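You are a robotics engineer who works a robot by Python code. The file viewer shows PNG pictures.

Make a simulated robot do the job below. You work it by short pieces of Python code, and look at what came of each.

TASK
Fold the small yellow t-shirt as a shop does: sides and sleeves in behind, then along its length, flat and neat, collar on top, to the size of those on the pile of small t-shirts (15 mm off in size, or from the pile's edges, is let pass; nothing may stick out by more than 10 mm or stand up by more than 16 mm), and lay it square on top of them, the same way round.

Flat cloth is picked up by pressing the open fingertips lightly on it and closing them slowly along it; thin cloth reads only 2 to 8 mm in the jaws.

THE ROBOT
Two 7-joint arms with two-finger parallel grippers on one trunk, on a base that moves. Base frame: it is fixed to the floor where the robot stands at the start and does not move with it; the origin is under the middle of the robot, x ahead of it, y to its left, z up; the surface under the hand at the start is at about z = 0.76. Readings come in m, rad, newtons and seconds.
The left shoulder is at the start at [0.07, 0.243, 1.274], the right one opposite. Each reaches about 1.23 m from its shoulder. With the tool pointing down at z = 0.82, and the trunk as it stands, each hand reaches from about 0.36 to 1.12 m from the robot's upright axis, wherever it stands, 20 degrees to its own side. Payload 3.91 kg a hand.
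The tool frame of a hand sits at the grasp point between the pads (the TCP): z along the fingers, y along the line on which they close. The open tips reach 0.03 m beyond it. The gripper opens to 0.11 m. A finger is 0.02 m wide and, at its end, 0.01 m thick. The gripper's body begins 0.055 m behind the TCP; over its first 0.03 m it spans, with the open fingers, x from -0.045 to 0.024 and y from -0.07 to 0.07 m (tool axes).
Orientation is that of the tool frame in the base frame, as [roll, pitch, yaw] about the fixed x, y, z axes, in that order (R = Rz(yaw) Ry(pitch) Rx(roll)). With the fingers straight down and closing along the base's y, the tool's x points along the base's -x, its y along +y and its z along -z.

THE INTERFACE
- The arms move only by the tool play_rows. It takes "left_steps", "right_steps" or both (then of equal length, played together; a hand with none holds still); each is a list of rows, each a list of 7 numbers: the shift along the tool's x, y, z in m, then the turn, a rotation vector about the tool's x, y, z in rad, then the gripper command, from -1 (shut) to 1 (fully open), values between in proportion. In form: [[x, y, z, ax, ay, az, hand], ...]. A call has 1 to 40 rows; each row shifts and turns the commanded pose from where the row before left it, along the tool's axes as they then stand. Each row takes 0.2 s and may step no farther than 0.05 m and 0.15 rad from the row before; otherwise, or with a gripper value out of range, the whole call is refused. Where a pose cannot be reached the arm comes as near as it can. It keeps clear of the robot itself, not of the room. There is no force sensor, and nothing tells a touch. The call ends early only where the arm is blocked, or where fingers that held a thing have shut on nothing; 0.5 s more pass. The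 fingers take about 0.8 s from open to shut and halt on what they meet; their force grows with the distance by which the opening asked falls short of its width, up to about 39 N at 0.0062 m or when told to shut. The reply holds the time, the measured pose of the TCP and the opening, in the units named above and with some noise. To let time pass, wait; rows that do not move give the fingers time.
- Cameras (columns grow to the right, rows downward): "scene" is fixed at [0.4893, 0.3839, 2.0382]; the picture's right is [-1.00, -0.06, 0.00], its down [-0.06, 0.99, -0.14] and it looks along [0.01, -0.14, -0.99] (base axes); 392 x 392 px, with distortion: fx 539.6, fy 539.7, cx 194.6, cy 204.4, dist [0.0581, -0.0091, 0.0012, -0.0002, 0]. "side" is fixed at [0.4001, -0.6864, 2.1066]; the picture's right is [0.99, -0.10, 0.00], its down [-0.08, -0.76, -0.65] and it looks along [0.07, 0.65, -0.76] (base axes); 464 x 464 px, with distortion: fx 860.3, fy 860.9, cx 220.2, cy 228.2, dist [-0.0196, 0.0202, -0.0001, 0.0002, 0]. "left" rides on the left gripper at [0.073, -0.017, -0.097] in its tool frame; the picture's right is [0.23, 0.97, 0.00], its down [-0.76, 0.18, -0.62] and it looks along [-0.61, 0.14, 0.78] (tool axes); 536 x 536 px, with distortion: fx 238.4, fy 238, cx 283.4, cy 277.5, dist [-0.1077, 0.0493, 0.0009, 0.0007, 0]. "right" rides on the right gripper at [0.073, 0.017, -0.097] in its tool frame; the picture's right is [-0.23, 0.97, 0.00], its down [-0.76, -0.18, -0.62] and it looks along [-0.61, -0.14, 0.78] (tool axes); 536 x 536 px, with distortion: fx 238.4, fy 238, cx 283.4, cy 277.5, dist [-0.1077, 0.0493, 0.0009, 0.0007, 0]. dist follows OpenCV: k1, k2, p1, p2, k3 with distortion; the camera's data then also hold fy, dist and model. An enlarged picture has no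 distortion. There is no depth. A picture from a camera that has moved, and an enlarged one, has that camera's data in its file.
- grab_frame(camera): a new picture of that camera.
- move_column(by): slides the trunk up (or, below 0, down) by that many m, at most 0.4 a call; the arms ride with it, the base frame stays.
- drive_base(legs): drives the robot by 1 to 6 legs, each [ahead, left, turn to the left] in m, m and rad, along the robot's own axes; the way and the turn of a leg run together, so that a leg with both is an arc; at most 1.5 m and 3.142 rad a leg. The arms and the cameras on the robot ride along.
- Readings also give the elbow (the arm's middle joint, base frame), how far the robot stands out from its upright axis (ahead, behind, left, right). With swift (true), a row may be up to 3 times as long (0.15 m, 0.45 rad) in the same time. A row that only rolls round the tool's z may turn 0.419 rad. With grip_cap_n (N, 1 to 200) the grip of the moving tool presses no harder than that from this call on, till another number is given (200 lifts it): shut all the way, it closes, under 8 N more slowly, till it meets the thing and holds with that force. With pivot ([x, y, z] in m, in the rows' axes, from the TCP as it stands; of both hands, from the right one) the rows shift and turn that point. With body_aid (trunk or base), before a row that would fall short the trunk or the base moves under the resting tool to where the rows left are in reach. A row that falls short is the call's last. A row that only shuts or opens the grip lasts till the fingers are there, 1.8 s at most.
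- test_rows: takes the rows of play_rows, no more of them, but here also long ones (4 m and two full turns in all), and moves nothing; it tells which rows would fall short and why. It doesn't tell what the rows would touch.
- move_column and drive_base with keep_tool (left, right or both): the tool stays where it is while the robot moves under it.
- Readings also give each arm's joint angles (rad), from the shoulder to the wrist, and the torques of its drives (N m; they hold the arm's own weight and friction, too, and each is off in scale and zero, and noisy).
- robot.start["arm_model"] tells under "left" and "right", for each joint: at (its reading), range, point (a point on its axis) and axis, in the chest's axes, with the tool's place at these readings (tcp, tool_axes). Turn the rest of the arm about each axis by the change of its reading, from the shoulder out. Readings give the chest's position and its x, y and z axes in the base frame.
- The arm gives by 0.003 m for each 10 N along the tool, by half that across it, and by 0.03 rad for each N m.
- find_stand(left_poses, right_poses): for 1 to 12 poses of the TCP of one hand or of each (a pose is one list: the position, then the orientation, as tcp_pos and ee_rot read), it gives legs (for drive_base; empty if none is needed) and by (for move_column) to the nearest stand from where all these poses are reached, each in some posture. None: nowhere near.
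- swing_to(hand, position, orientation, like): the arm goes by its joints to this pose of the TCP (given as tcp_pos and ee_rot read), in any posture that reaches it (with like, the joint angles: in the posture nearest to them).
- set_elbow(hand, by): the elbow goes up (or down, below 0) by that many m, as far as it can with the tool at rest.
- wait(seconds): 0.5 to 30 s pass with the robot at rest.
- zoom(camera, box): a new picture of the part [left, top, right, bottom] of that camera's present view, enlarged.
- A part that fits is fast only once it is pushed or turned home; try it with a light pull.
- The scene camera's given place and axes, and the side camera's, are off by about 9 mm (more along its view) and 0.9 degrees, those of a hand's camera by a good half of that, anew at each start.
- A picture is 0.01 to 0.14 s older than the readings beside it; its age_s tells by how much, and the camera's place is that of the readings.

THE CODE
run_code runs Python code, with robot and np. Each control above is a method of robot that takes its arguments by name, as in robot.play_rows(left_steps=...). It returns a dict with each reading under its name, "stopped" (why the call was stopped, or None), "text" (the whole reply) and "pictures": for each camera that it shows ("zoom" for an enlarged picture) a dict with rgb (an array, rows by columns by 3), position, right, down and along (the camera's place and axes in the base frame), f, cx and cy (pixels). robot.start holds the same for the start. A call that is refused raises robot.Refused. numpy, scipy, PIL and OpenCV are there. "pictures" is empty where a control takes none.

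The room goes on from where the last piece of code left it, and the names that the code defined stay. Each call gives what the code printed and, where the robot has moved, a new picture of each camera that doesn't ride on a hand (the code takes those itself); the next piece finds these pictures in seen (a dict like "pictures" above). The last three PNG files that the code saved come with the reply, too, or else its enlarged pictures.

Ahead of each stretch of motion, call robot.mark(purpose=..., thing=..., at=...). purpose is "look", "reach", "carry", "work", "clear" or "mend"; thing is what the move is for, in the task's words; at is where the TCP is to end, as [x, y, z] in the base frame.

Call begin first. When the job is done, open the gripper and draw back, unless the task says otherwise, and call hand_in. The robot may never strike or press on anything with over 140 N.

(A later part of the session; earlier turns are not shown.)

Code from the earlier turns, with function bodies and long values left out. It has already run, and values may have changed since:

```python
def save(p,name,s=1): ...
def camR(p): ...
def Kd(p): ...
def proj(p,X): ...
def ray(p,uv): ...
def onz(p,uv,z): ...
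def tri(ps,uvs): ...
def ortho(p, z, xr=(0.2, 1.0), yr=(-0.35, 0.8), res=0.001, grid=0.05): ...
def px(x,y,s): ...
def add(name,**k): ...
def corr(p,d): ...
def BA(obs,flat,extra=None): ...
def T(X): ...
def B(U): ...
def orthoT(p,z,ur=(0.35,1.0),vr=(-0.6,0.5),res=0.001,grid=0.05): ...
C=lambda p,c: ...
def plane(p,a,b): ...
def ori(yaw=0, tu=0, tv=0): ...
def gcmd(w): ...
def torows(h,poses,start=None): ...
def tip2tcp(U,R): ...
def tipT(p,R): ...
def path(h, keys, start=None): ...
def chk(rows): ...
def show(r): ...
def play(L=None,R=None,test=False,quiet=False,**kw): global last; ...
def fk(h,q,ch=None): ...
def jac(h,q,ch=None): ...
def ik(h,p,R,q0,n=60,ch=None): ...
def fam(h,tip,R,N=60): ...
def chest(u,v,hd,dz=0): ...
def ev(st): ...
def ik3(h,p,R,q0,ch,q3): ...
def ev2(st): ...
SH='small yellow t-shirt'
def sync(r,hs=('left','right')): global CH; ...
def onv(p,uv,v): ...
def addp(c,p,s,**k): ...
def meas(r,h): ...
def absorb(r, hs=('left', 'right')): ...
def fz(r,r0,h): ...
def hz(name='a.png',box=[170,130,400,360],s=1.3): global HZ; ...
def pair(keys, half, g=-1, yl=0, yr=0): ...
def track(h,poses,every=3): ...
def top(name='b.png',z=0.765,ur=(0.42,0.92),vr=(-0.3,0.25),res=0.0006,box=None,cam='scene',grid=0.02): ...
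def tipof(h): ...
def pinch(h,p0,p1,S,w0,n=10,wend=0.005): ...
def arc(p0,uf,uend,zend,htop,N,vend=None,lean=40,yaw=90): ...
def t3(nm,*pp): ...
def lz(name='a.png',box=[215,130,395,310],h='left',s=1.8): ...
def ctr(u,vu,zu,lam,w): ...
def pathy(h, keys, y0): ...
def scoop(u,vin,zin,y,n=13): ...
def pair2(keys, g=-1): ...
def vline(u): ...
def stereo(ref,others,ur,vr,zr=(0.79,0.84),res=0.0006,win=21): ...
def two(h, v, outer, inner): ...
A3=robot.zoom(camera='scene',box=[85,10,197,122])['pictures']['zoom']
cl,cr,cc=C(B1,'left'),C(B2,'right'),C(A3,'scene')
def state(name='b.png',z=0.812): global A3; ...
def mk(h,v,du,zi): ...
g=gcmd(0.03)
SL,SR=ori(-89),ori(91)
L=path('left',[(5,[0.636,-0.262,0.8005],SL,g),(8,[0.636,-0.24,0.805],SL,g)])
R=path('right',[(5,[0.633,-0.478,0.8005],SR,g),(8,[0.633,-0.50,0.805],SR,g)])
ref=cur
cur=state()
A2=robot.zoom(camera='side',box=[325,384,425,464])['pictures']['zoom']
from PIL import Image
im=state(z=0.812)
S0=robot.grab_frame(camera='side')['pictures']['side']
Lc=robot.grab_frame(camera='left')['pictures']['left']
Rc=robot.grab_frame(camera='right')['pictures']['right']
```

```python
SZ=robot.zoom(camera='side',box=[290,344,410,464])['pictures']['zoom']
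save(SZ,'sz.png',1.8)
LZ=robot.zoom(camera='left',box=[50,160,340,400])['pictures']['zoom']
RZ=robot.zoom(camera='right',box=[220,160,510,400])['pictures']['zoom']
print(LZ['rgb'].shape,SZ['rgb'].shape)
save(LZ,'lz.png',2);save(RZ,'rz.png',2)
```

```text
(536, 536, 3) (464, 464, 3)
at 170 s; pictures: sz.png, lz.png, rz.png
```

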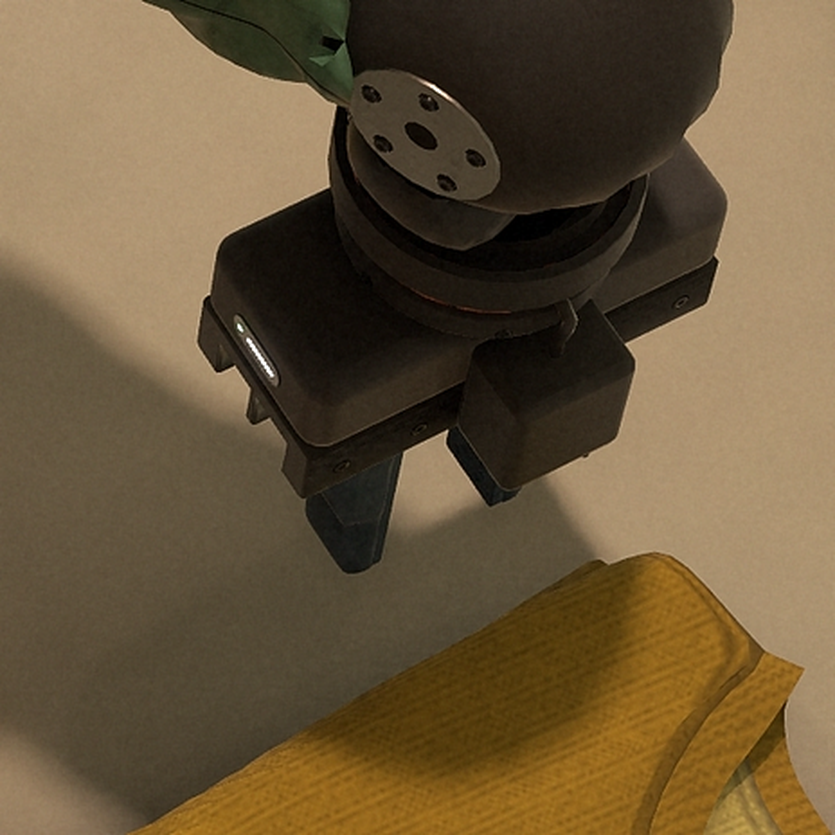

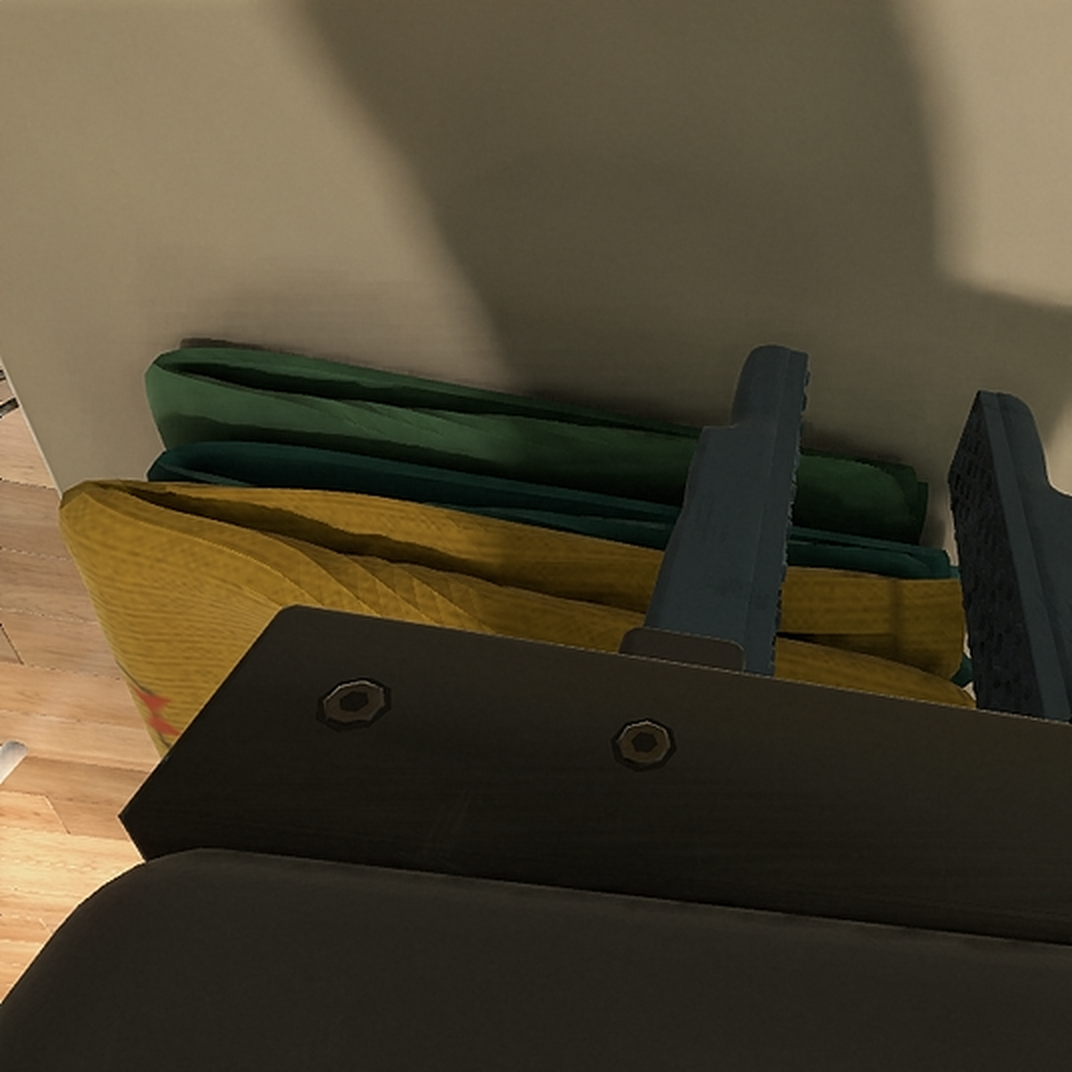

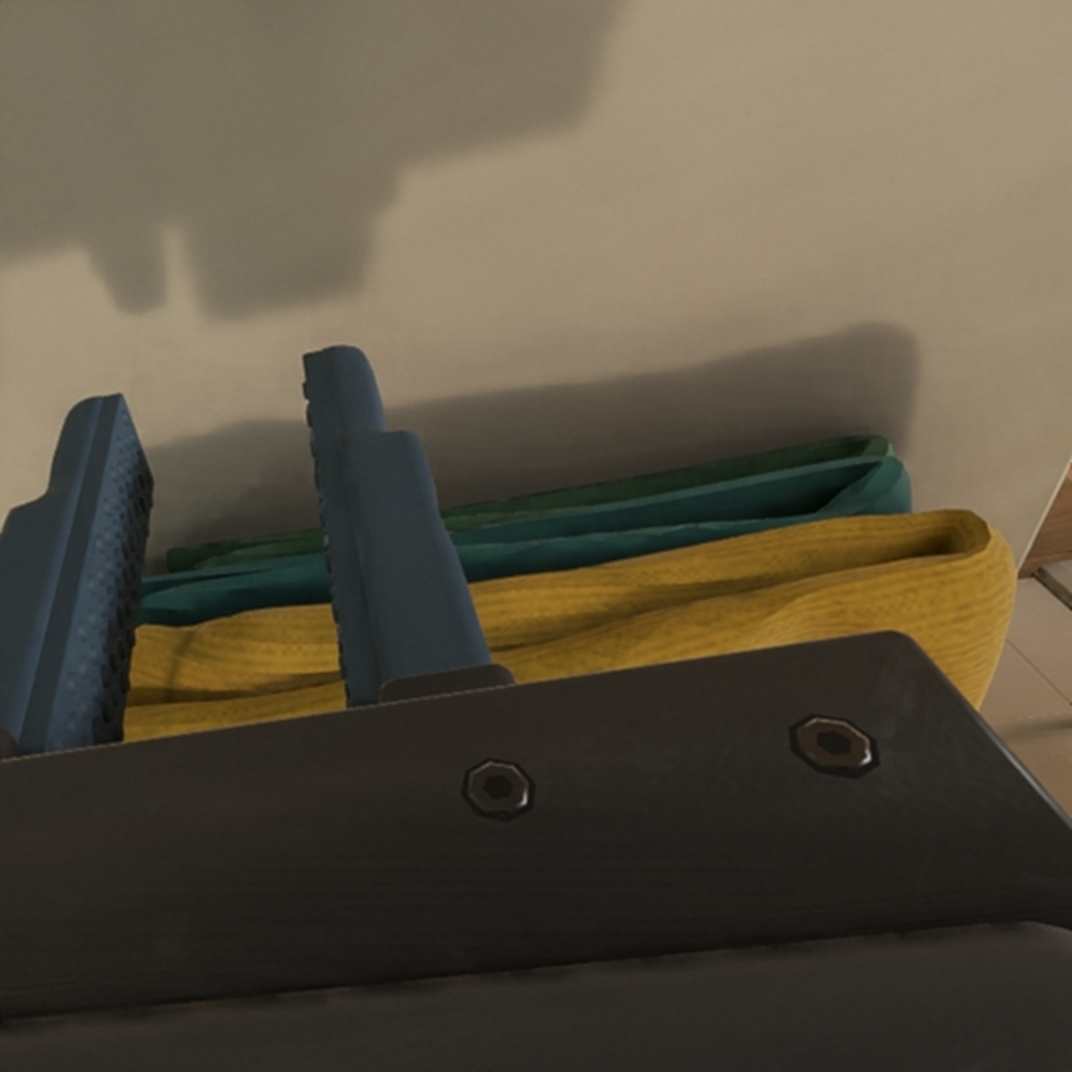

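```python
ims=[orthoT(C(LZ,'left'),0.800,(0.46,0.72),(-0.34,-0.24),0.0004,0.01),
     orthoT(C(SZ,'side'),0.803,(0.46,0.72),(-0.34,-0.24),0.0004,0.01),
     orthoT(C(A3,'scene'),0.802,(0.46,0.72),(-0.34,-0.24),0.0004,0.01),
     orthoT(C(RZ,'right'),0.800,(0.46,0.72),(-0.50,-0.40),0.0004,0.01),
     orthoT(C(A3,'scene'),0.805,(0.46,0.72),(-0.50,-0.40),0.0004,0.01)]
im=Image.fromarray(np.hstack(ims));im.resize((int(im.width*1.4),int(im.height*1.4)),Image.LANCZOS).save('o.png')
```

```text
at 170 s; pictures: o.png
```

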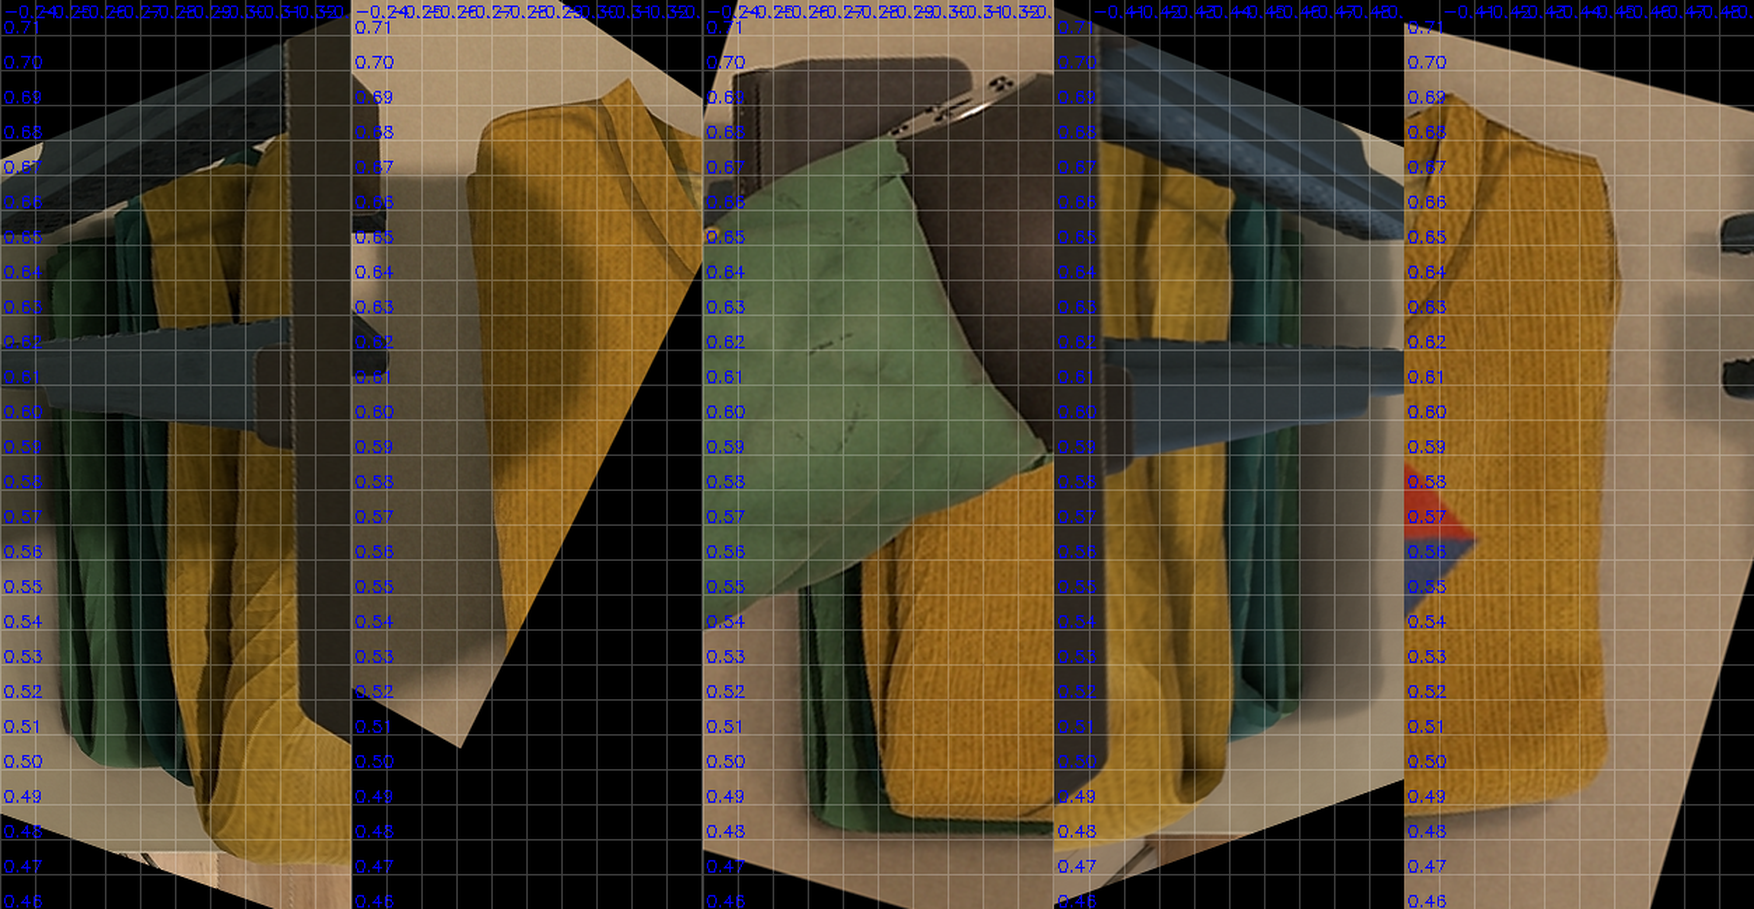

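```python
L=path('left',[(3,(0.628,-0.205,0.83),ori(-89,0,9),gcmd(0.06)),(9,(0.57,-0.11,0.88),ori(-89,0,34),1.0)])
R=path('right',[(3,(0.625,-0.53,0.83),ori(91,0,-8),gcmd(0.06)),(9,(0.55,-0.61,0.89),ori(91,0,-30),1.0)])
r=play(L,R,test=True)
print(list(r.keys()))
```

```text
{'left_steps': (9, np.float64(0.0253), np.float64(0.073)), 'right_steps': (9, np.float64(0.0268), np.float64(0.064))}
every row is in reach
['stopped', 'text', 'every row is in reach', 'pictures']
at 170 s; pictures: scene, side
```

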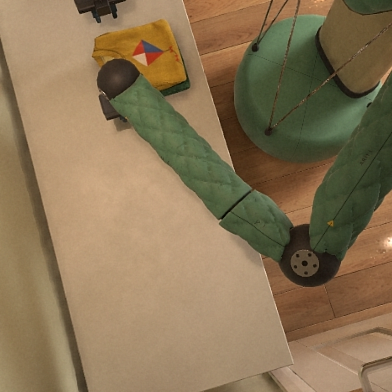

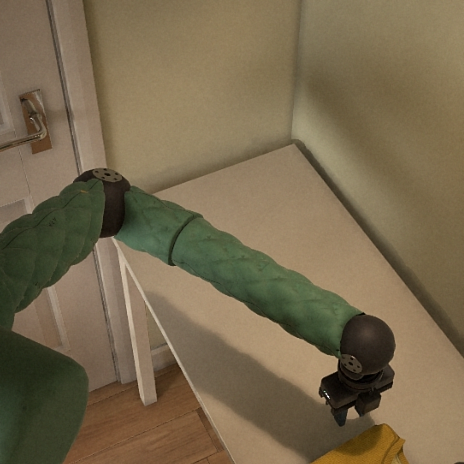

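```python
robot.mark(purpose='clear',thing=SH,at=[float(x) for x in L[-1][0]])
r=play(L,R)
im=state(z=0.812)
Image.fromarray(im).save('st.png')
Lc=robot.grab_frame(camera='left')['pictures']['left']
Rc=robot.grab_frame(camera='right')['pictures']['right']
Image.fromarray(np.hstack([Lc['rgb'],Rc['rgb']])).resize((1608,804),Image.LANCZOS).save('h.png')
```

```text
{'left_steps': (9, np.float64(0.0253), np.float64(0.073)), 'right_steps': (9, np.float64(0.0268), np.float64(0.064))}
left tip [ 0.5705 -0.1103  0.8793] err [ 0.0004 -0.0003 -0.0007] rot err 0.0027 w 0.1096 elbow [0.1783 0.332  1.084 ] 
   q [0.852, 1.03, -1.131, 2.063, 1.623, -1.162, -0.894] tau [45.61, 20.55, 15.27, 7.56, 0.31, 0.32, -0.04]
right tip [ 0.5485 -0.6098  0.8904] err [-0.0014  0.0002  0.0004] rot err 0.0033 w 0.11 elbow [ 0.278  -1.1366  1.171 ] 
   q [0.239, 1.398, -0.625, 2.349, 1.468, -0.974, -0.621] tau [18.63, 34.3, 12.55, 7.76, 0.21, 0.76, -0.05]
t 173.3 stopped None chest [0.1506, -0.3748, 1.2739]
at 173 s; pictures: scene, side, st.png, h.png
```

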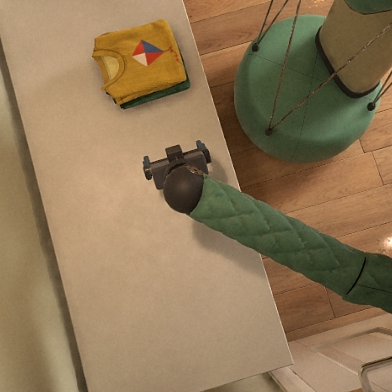

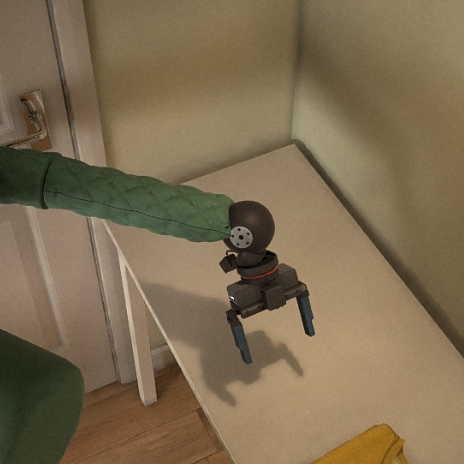

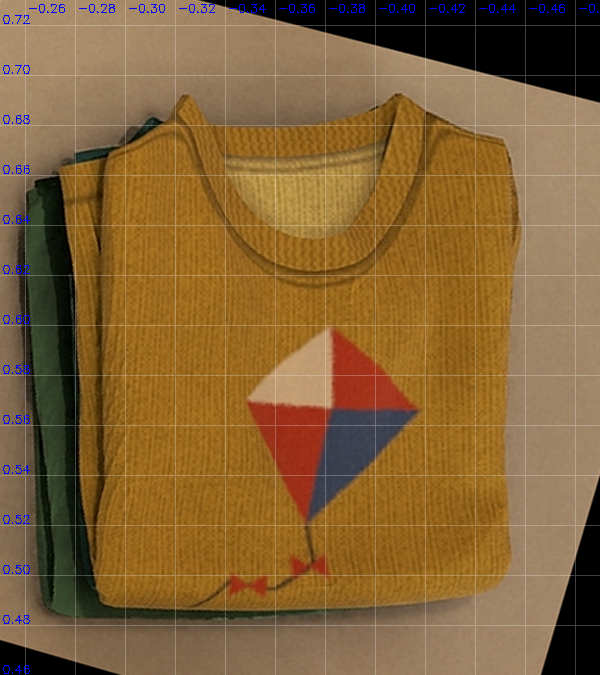

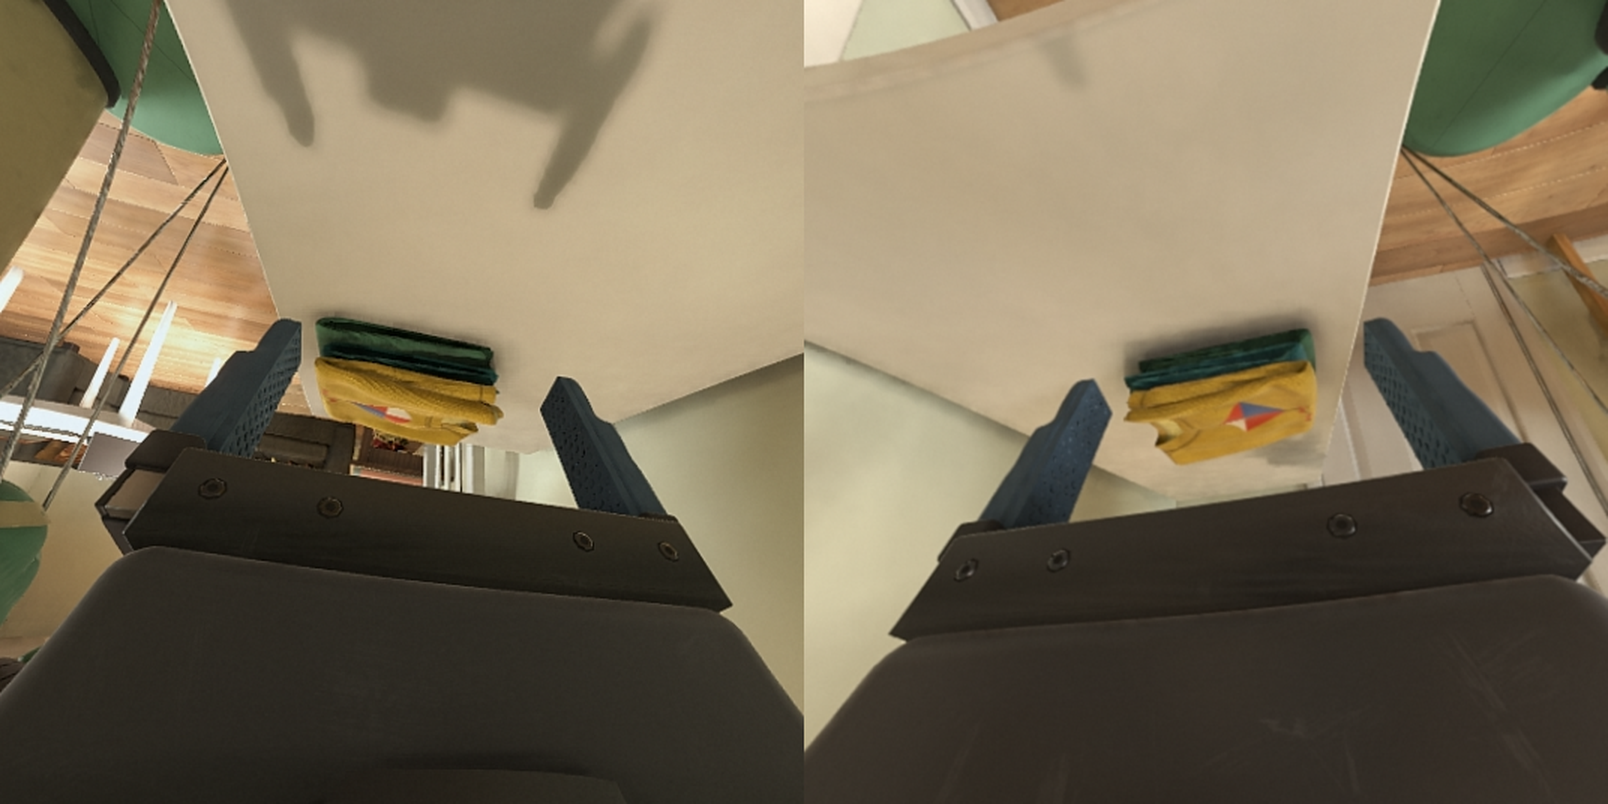

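```python
LZ=robot.zoom(camera='left',box=[200,185,345,330])['pictures']['zoom']
RZ=robot.zoom(camera='right',box=[205,190,350,335])['pictures']['zoom']
A3=robot.zoom(camera='scene',box=[85,10,197,122])['pictures']['zoom']
save(LZ,'lz.png',2);save(RZ,'rz.png',2);save(A3,'a3.png',2.8)
```

```text
at 173 s; pictures: lz.png, rz.png, a3.png
```

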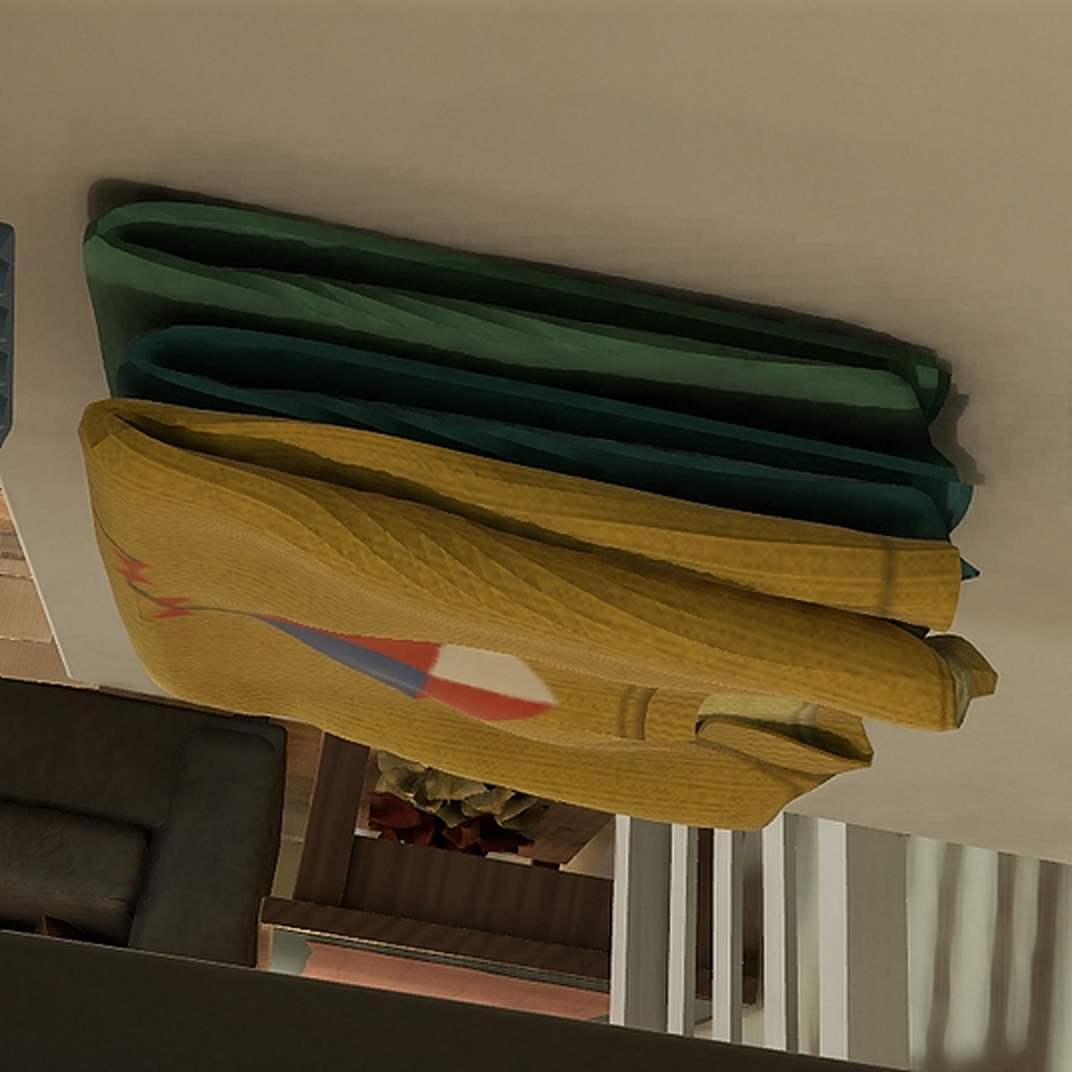

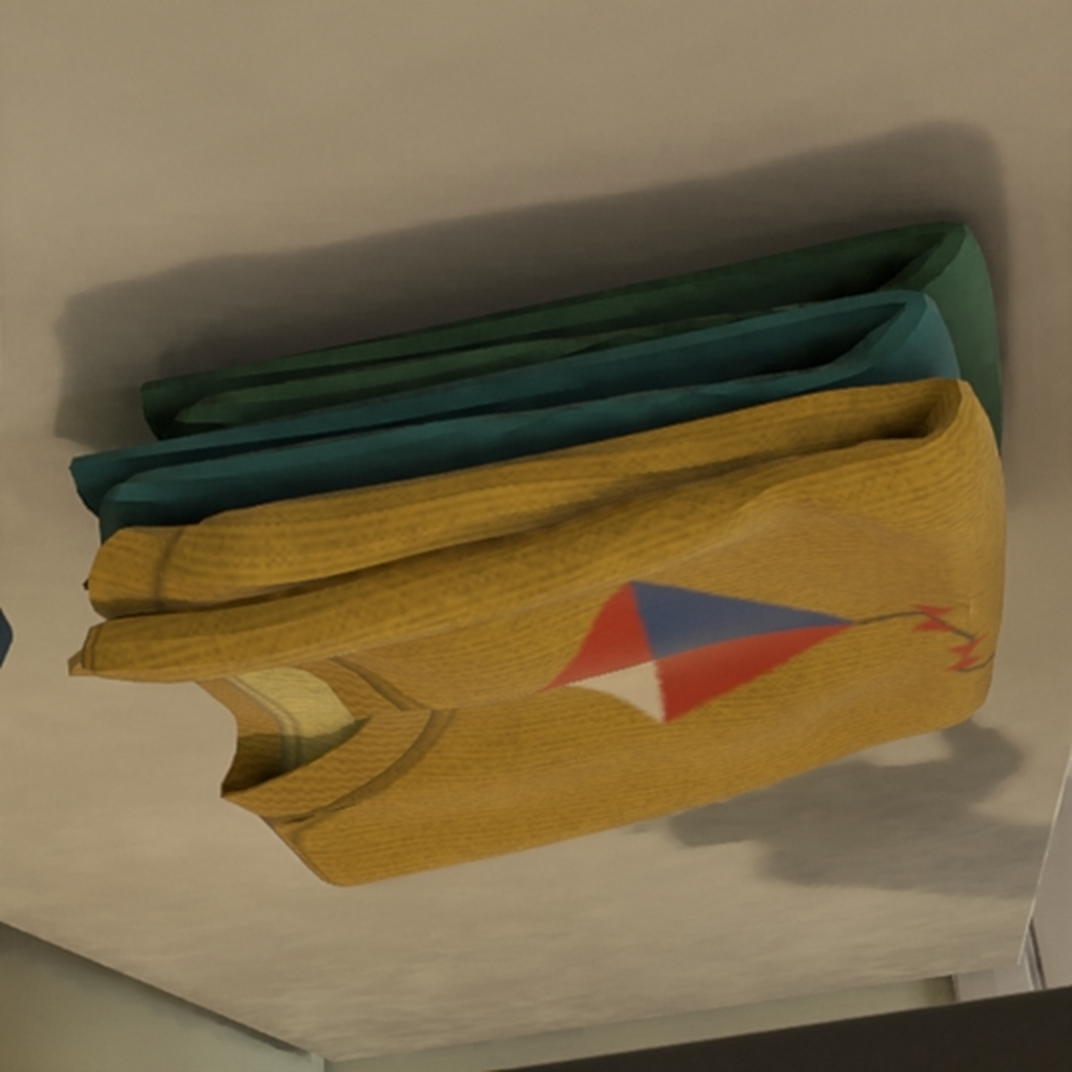

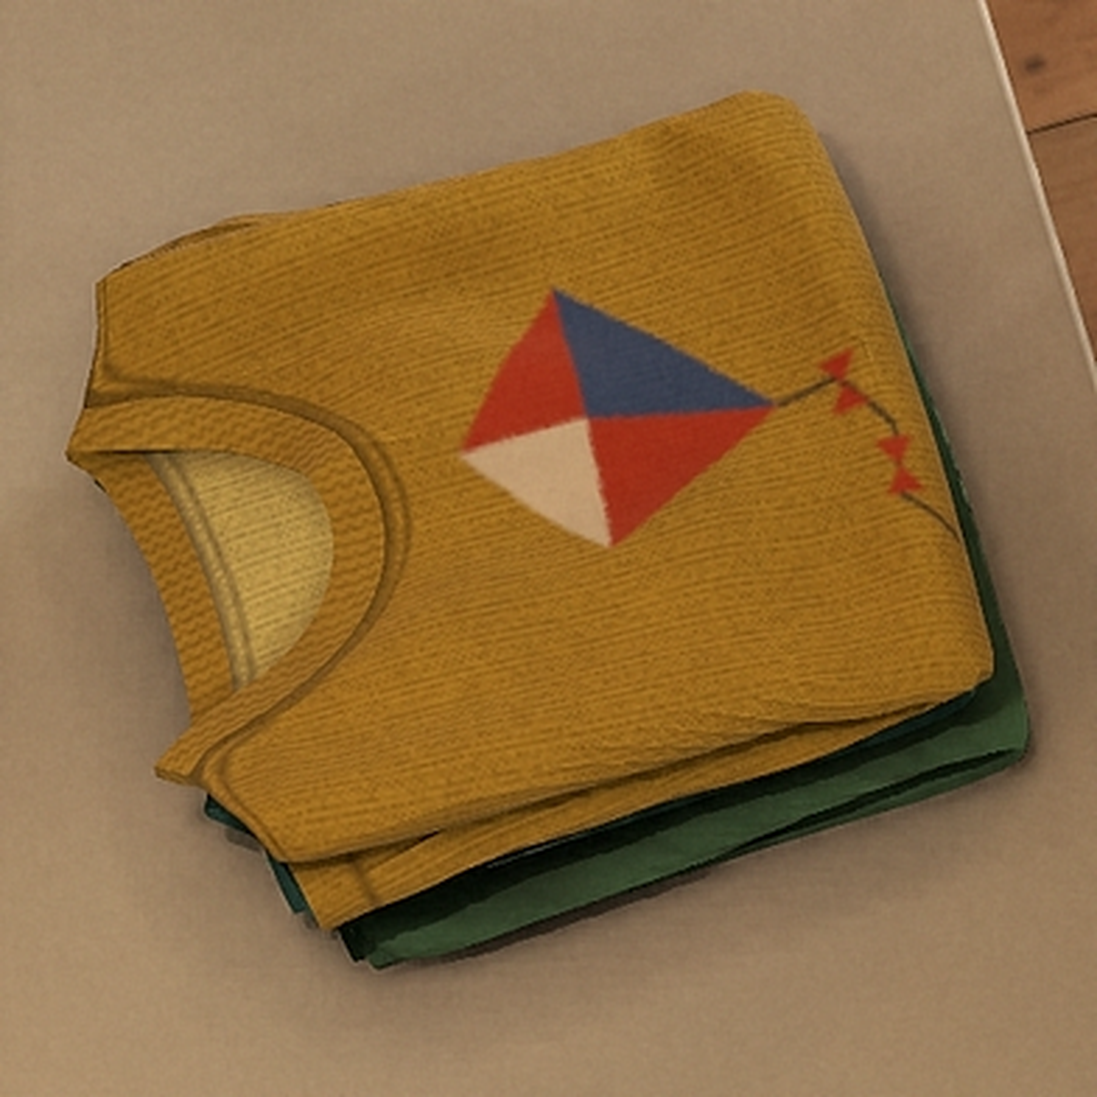

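```python
cl,cr,cs=C(LZ,'left'),C(RZ,'right'),C(A3,'scene')
def tt(nm,l=None,r=None,s=None):
    pp=[]
    if l: pp.append((cl,l,2))
    if r: pp.append((cr,r,2))
    if s: pp.append((cs,s,2.8))
    t3(nm,*pp)
tt('kite R',(420,697),(632,581),(554,289))
tt('kite C',(428,675),(654,660),(588,417))
tt('kite L',(440,644),(665,722),(611,546))
tt('kite bot',(250,616),(855,622),(775,405))
tt('kite top',(556,706),(540,690),(461,455))
tt('bow1',(172,607),(932,618),(843,381))
tt('bow2',(132,571),(967,654),(899,465))
tt('collar L',(997,680),(221,795),(156,770))
tt('collar R',(872,762),(68,670),(67,455))
tt('shoulder L',None,(335,885),(285,850))
tt('shoulder L2',(935,645),None,(290,862))
tt('shoulder R',(760,828),None,(103,283))
tt('shoulder R2',None,(90,630),(97,285))
tt('hem L low',(957,548),None,(325,930))
tt('hem L seam',(888,537),None,(373,903))
tt('near L',(85,410),None,(990,680))
tt('near R',None,(962,382),(785,97))
tt('neck front',(645,715),(390,712),(385,505))
tt('back collar mid',None,(235,720),(155,570))
tt('teal collar tip',(978,573),None,(204,805))
tt('teal hem L',(972,487),None,(293,910))
tt('green hem L',(950,370),None,(355,960))
tt('green near L',(85,235),None,(1025,755))
```

```text
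kite R [ 0.5666 -0.4151  0.8163] [0.0003 0.0007 0.0009]
kite C [ 0.5672 -0.379   0.8204] [0.0009 0.0014 0.0006]
kite L [ 0.5692 -0.3444  0.8231] [0.003  0.0021 0.001 ]
kite bot [ 0.5221 -0.3708  0.8166] [0.0006 0.001  0.0005]
kite top [ 0.5978 -0.3769  0.8224] [0.0011 0.0024 0.0013]
bow1 [ 0.5045 -0.3707  0.8186] [0.001  0.0015 0.0005]
bow2 [ 0.4969 -0.3458  0.8197] [0.001  0.0011 0.0002]
collar L [ 0.6921 -0.3233  0.8142] [0.0011 0.0011 0.0005]
collar R [ 0.6928 -0.4101  0.8114] [0.0003 0.0006 0.0005]
shoulder L [ 0.6695 -0.2885  0.8341] [0.0042 0.0042]
shoulder L2 [ 0.665  -0.2896  0.8208] [0.0009 0.0009]
shoulder R [ 0.6715 -0.4424  0.8277] [0.0002 0.0002]
shoulder R2 [ 0.6727 -0.4457  0.8202] [0.0011 0.0011]
hem L low [ 0.6627 -0.2767  0.8044] [0.0004 0.0004]
hem L seam [ 0.6494 -0.2804  0.8034] [0.0007 0.0007]
near L [ 0.4889 -0.2906  0.8083] [0.0009 0.0009]
near R [ 0.4976 -0.453   0.8061] [0.0009 0.0009]
neck front [ 0.6241 -0.3741  0.8204] [0.0034 0.0071 0.0048]
back collar mid [ 0.6747 -0.3716  0.8146] [0.0044 0.0044]
teal collar tip [ 0.6847 -0.3222  0.7885] [0.0001 0.0001]
teal hem L [ 0.6704 -0.2921  0.7824] [0.0002 0.0002]
green hem L [ 0.66   -0.2832  0.761 ] [0.0002 0.0002]
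green near L [ 0.4828 -0.2816  0.7761] [0.0013 0.0013]
at 173 s; pictures: none, as the robot has not moved
```

```python
import cv2
SZ=robot.zoom(camera='side',box=[300,354,410,464])['pictures']['zoom']
cd_=C(SZ,'side')
def ymask(p):
    h=cv2.cvtColor(cv2.GaussianBlur(p['rgb'],(0,0),0.7),cv2.COLOR_RGB2HSV)
    m=((h[...,1]>150)&(h[...,0]>12)&(h[...,0]<32)).astype(np.uint8)
    m=cv2.morphologyEx(m,cv2.MORPH_CLOSE,np.ones((3,3),np.uint8))
    n,lab,st,_=cv2.connectedComponentsWithStats(m);k=1+np.argmax(st[1:,4]);m=(lab==k).astype(np.uint8)
    cs_,_=cv2.findContours(m,cv2.RETR_EXTERNAL,cv2.CHAIN_APPROX_NONE);o=np.zeros_like(m);cv2.drawContours(o,cs_,-1,1,-1);return o
Ms=[ymask(p) for p in (cl,cr,cs,cd_)]
vis=[cv2.resize(np.where(m[...,None]>0,p['rgb'],p['rgb']//3),(400,400)) for m,p in zip(Ms,(cl,cr,cs,cd_))]
Image.fromarray(np.hstack(vis)).save('m.png')
vs=np.arange(-0.26,-0.475,-0.0004);zs=np.arange(0.85,0.785,-0.0004)
rows=[]
for u in (0.665,0.65,0.62,0.59,0.56,0.53,0.505):
    Z,V=np.meshgrid(zs,vs,indexing='ij');P=B(np.stack([np.full_like(V,u),V,Z],-1))
    ok=np.ones(V.shape,bool)
    for p,m in zip((cl,cr,cs,cd_),Ms):
        uv=np.nan_to_num(proj(p,P),nan=-10).astype(np.float32)
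        ok&=cv2.remap(m,uv[...,0],uv[...,1],cv2.INTER_NEAREST,borderMode=cv2.BORDER_CONSTANT,borderValue=1)>0
    im=np.where(ok[...,None],np.array([220,170,40],np.uint8),np.array([30,30,30],np.uint8)).astype(np.uint8)
    for z in np.arange(0.79,0.85,0.01):
        r_=int((0.85-z)/0.0004);cv2.line(im,(0,r_),(im.shape[1],r_),(120,120,120),1);cv2.putText(im,'%.2f'%z,(2,r_-2),0,0.35,(255,255,255),1)
    for v in np.arange(-0.46,-0.26,0.02):
        c_=int((-0.26-v)/0.0004);cv2.line(im,(c_,0),(c_,im.shape[0]),(120,120,120),1);cv2.putText(im,'%.2f'%v,(c_+1,10),0,0.35,(255,255,255),1)
    cv2.putText(im,'u=%.3f'%u,(440,150),0,0.5,(0,255,0),1);rows.append(im)
rows.append(np.zeros_like(rows[0]))
Image.fromarray(np.hstack([np.vstack(rows[:4]),np.vstack(rows[4:])])).save('x.png')
```

```text
at 173 s; pictures: m.png, x.png
```

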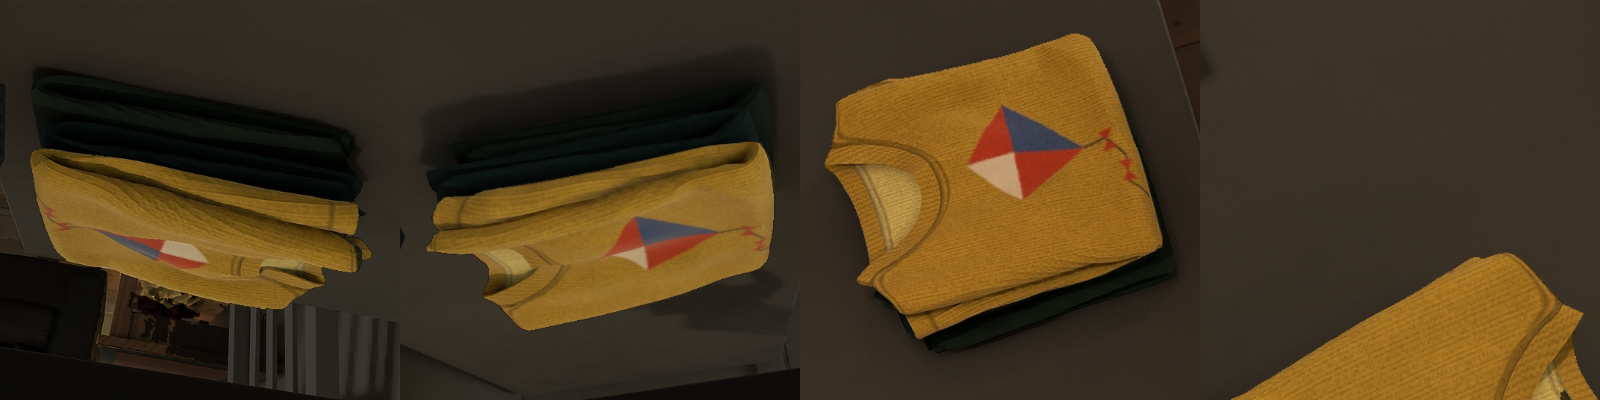

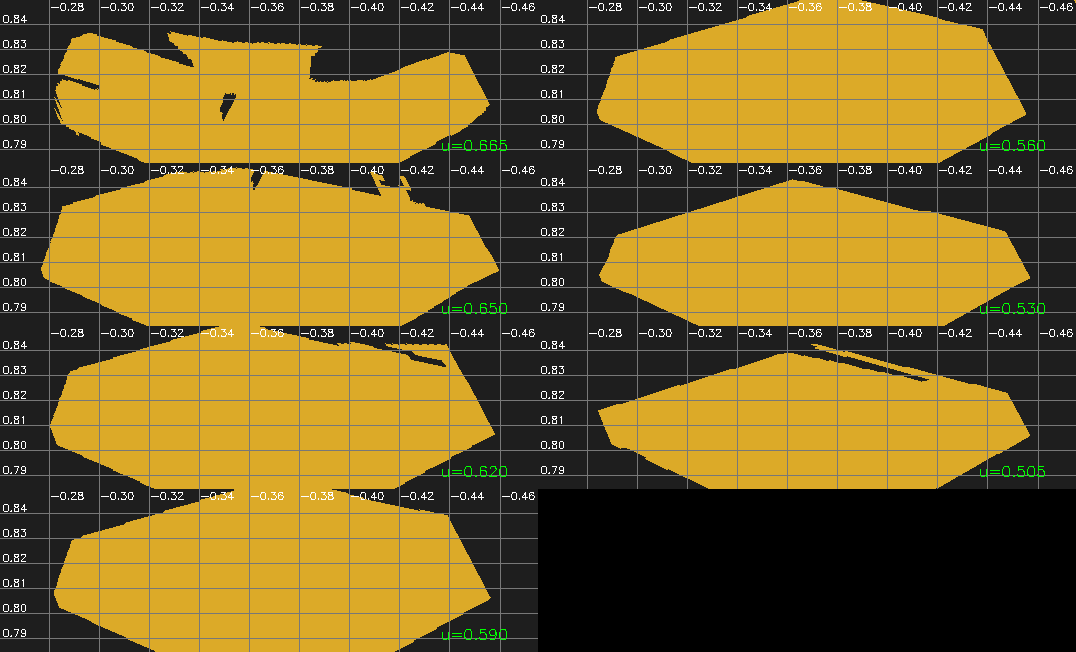

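```python
from scipy.ndimage import uniform_filter,gaussian_filter,median_filter
res=0.0004;ur=(0.48,0.70);vr=(-0.465,-0.275)
def hp(p,z):
    im=orthoT(p,z,ur,vr,res,0).astype(np.float32);g=np.log(im.mean(-1)+5)
    return gaussian_filter(g,0.9)-gaussian_filter(g,5),im.max(-1)>0
def ncc(a,b,w=(41,31)):
    ma,mb=uniform_filter(a,w),uniform_filter(b,w)
    return (uniform_filter(a*b,w)-ma*mb)/np.sqrt((uniform_filter(a*a,w)-ma**2+1e-6)*(uniform_filter(b*b,w)-mb**2+1e-6))
zz=np.arange(0.803,0.845,0.0004)
vol={k:[] for k in 'lrd'}
for z in zz:
    a,_=hp(cs,z)
    for k,p in zip('lrd',(cl,cr,cd_)):
        b,ok=hp(p,z)
        vol[k].append(np.where(ok,np.max([ncc(a,np.roll(b,s,0)) for s in (-6,-4,-2,0,2,4,6)],0),0).astype(np.float32))
outs=[]
for k in 'lrd':
    V=np.array(vol[k]);vol[k]=V;H=zz[V.argmax(0)];q=V.max(0)
    c=cv2.applyColorMap(np.clip((H-0.805)/0.035*255,0,255).astype(np.uint8),cv2.COLORMAP_TURBO)[...,::-1].copy()
    c[q<0.4]//=5
    for u in np.arange(0.50,0.69,0.02):
        for v in np.arange(-0.44,-0.28,0.02):
            i,j=int((ur[1]-u)/res),int((vr[1]-v)/res)
            if q[i,j]>0.4: cv2.putText(c,'%d'%round((H[i,j]-0.8)*1000),(j-8,i+4),0,0.45,(255,255,255),1)
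    outs.append(c)
Image.fromarray(np.hstack(outs)).save('d.png')
```

```text
at 173 s; pictures: d.png
```

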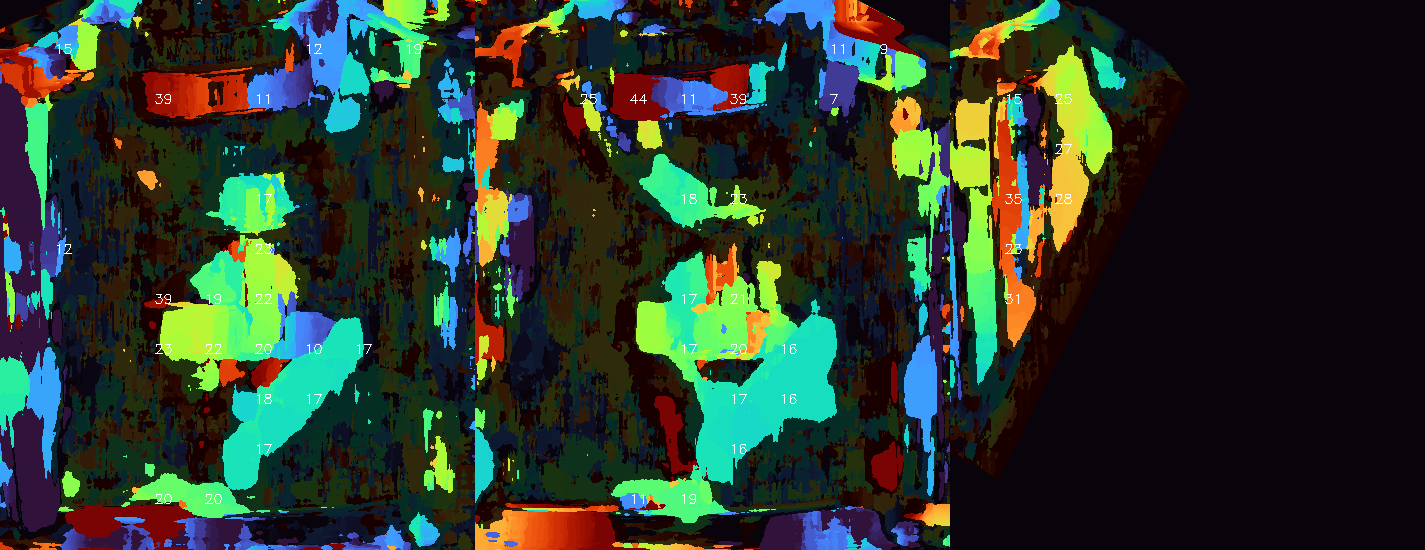

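```python
import os,time
L_=[]
for k,v in list(globals().items()):
    if isinstance(v,dict):
        if 'rgb' in v: L_.append((k,v))
        else:
            for k2,v2 in v.items():
                if isinstance(v2,dict) and 'rgb' in v2: L_.append((k+'.'+str(k2),v2))
print([(k,np.round(T(np.array(v['position'])),2).tolist()) for k,v in L_])
th=[]
for k,v in L_:
    im=cv2.resize(v['rgb'],(160,160)).copy();cv2.putText(im,k,(2,14),0,0.5,(255,255,255),1);th.append(im)
while len(th)%10: th.append(np.zeros((160,160,3),np.uint8))
Image.fromarray(np.vstack([np.hstack(th[i:i+10]) for i in range(0,len(th),10)])).save('th.png')
```

```text
[('seen.scene', [0.59, 0.19, 2.04]), ('seen.side', [0.14, -0.78, 2.11]), ('P0.scene', [0.59, 0.19, 2.04]), ('P0.side', [0.14, -0.78, 2.11]), ('P0.left', [0.48, 0.33, 1.2]), ('P0.right', [0.65, -0.14, 1.17]), ('z1', [0.65, -0.14, 1.17]), ('z2', [0.59, 0.19, 2.04]), ('z3', [0.48, 0.33, 1.2]), ('sc', [0.59, 0.19, 2.05]), ('lf', [0.48, 0.33, 1.2]), ('sd', [0.14, -0.78, 2.11]), ('p', [0.14, -0.78, 2.11]), ('rc', [0.66, -0.14, 1.17]), ('P1.left', [0.25, 0.13, 1.2]), ('P1.right', [0.64, -0.19, 1.17]), ('lf1', [0.24, 0.12, 1.2]), ('Zp', [0.59, 0.19, 2.04]), ('Zr', [0.64, -0.19, 1.17]), ('Zs', [0.59, 0.19, 2.04]), ('Zr2', [0.64, -0.19, 1.17]), ('Zl2', [0.69, 0.18, 1.05]), ('Zl3', [0.75, -0.04, 0.94]), ('Zr3', [0.41, -0.01, 0.93]), ('HZ.left', [0.62, -0.17, 0.93]), ('HZ.right', [0.62, -0.57, 0.93]), ('zt', [0.59, 0.19, 2.04]), ('zr', [0.39, -0.29, 0.95]), ('A1', [0.42, -0.02, 0.99]), ('A2', [0.14, -0.78, 2.11]), ('A3', [0.59, 0.19, 2.04]), ('cl', [0.55, 0.03, 0.95]), ('cs', [0.59, 0.19, 2.05]), ('cc', [0.59, 0.19, 2.05]), ('cr', [0.53, -0.74, 0.96]), ('HL', [0.56, 0.09, 0.98]), ('HR', [0.57, -0.3, 0.97]), ('B1', [0.42, -0.23, 0.89]), ('B2', [0.43, -0.5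, 0.9]), ('S0', [0.14, -0.78, 2.11]), ('Lc', [0.55, 0.02, 0.94]), ('Rc', [0.53, -0.74, 0.96]), ('SZ', [0.14, -0.78, 2.11]), ('LZ', [0.55, 0.02, 0.94]), ('RZ', [0.53, -0.74, 0.96]), ('cd_', [0.14, -0.78, 2.11])]
at 173 s; pictures: th.png
```

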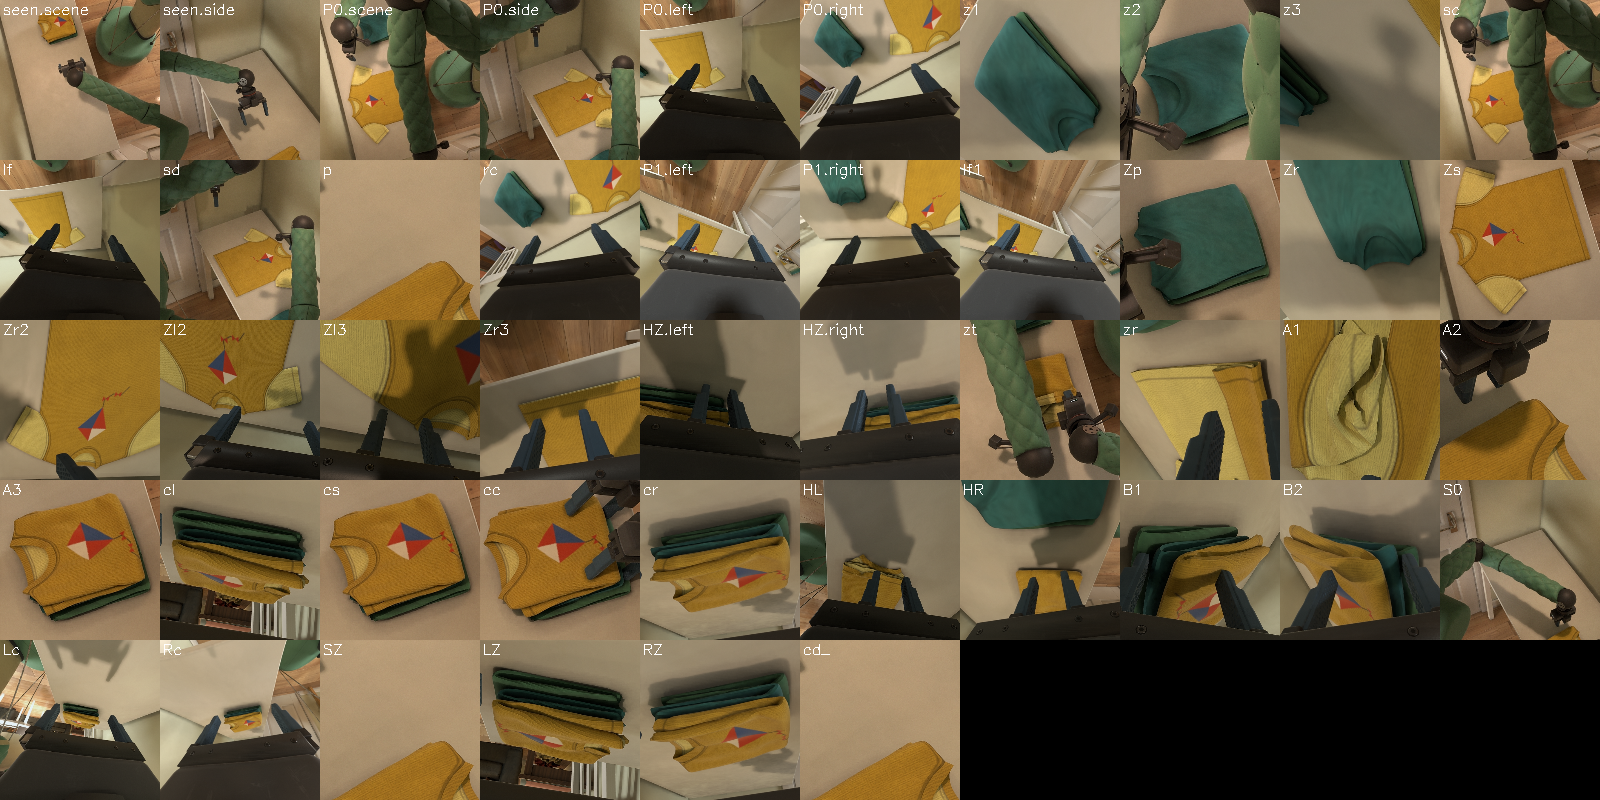

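```python
a=orthoT(cc,0.812,(0.55,0.71),(-0.36,-0.25),0.00025,0.01)
b=orthoT(cs,0.812,(0.55,0.71),(-0.36,-0.25),0.00025,0.01)
c=orthoT(cd_,0.812,(0.55,0.71),(-0.36,-0.25),0.00025,0.01)
Image.fromarray(np.hstack([a,b,c])).save('cmp.png')
a=orthoT(cc,0.812,(0.55,0.71),(-0.48,-0.37),0.00025,0.01)
b=orthoT(cs,0.812,(0.55,0.71),(-0.48,-0.37),0.00025,0.01)
Image.fromarray(np.hstack([a,b])).save('cmp2.png')
DZ=robot.zoom(camera='side',box=[0,70,130,200])['pictures']['zoom'];save(DZ,'door.png',1.3)
```

```text
at 173 s; pictures: cmp.png, cmp2.png, door.png
```

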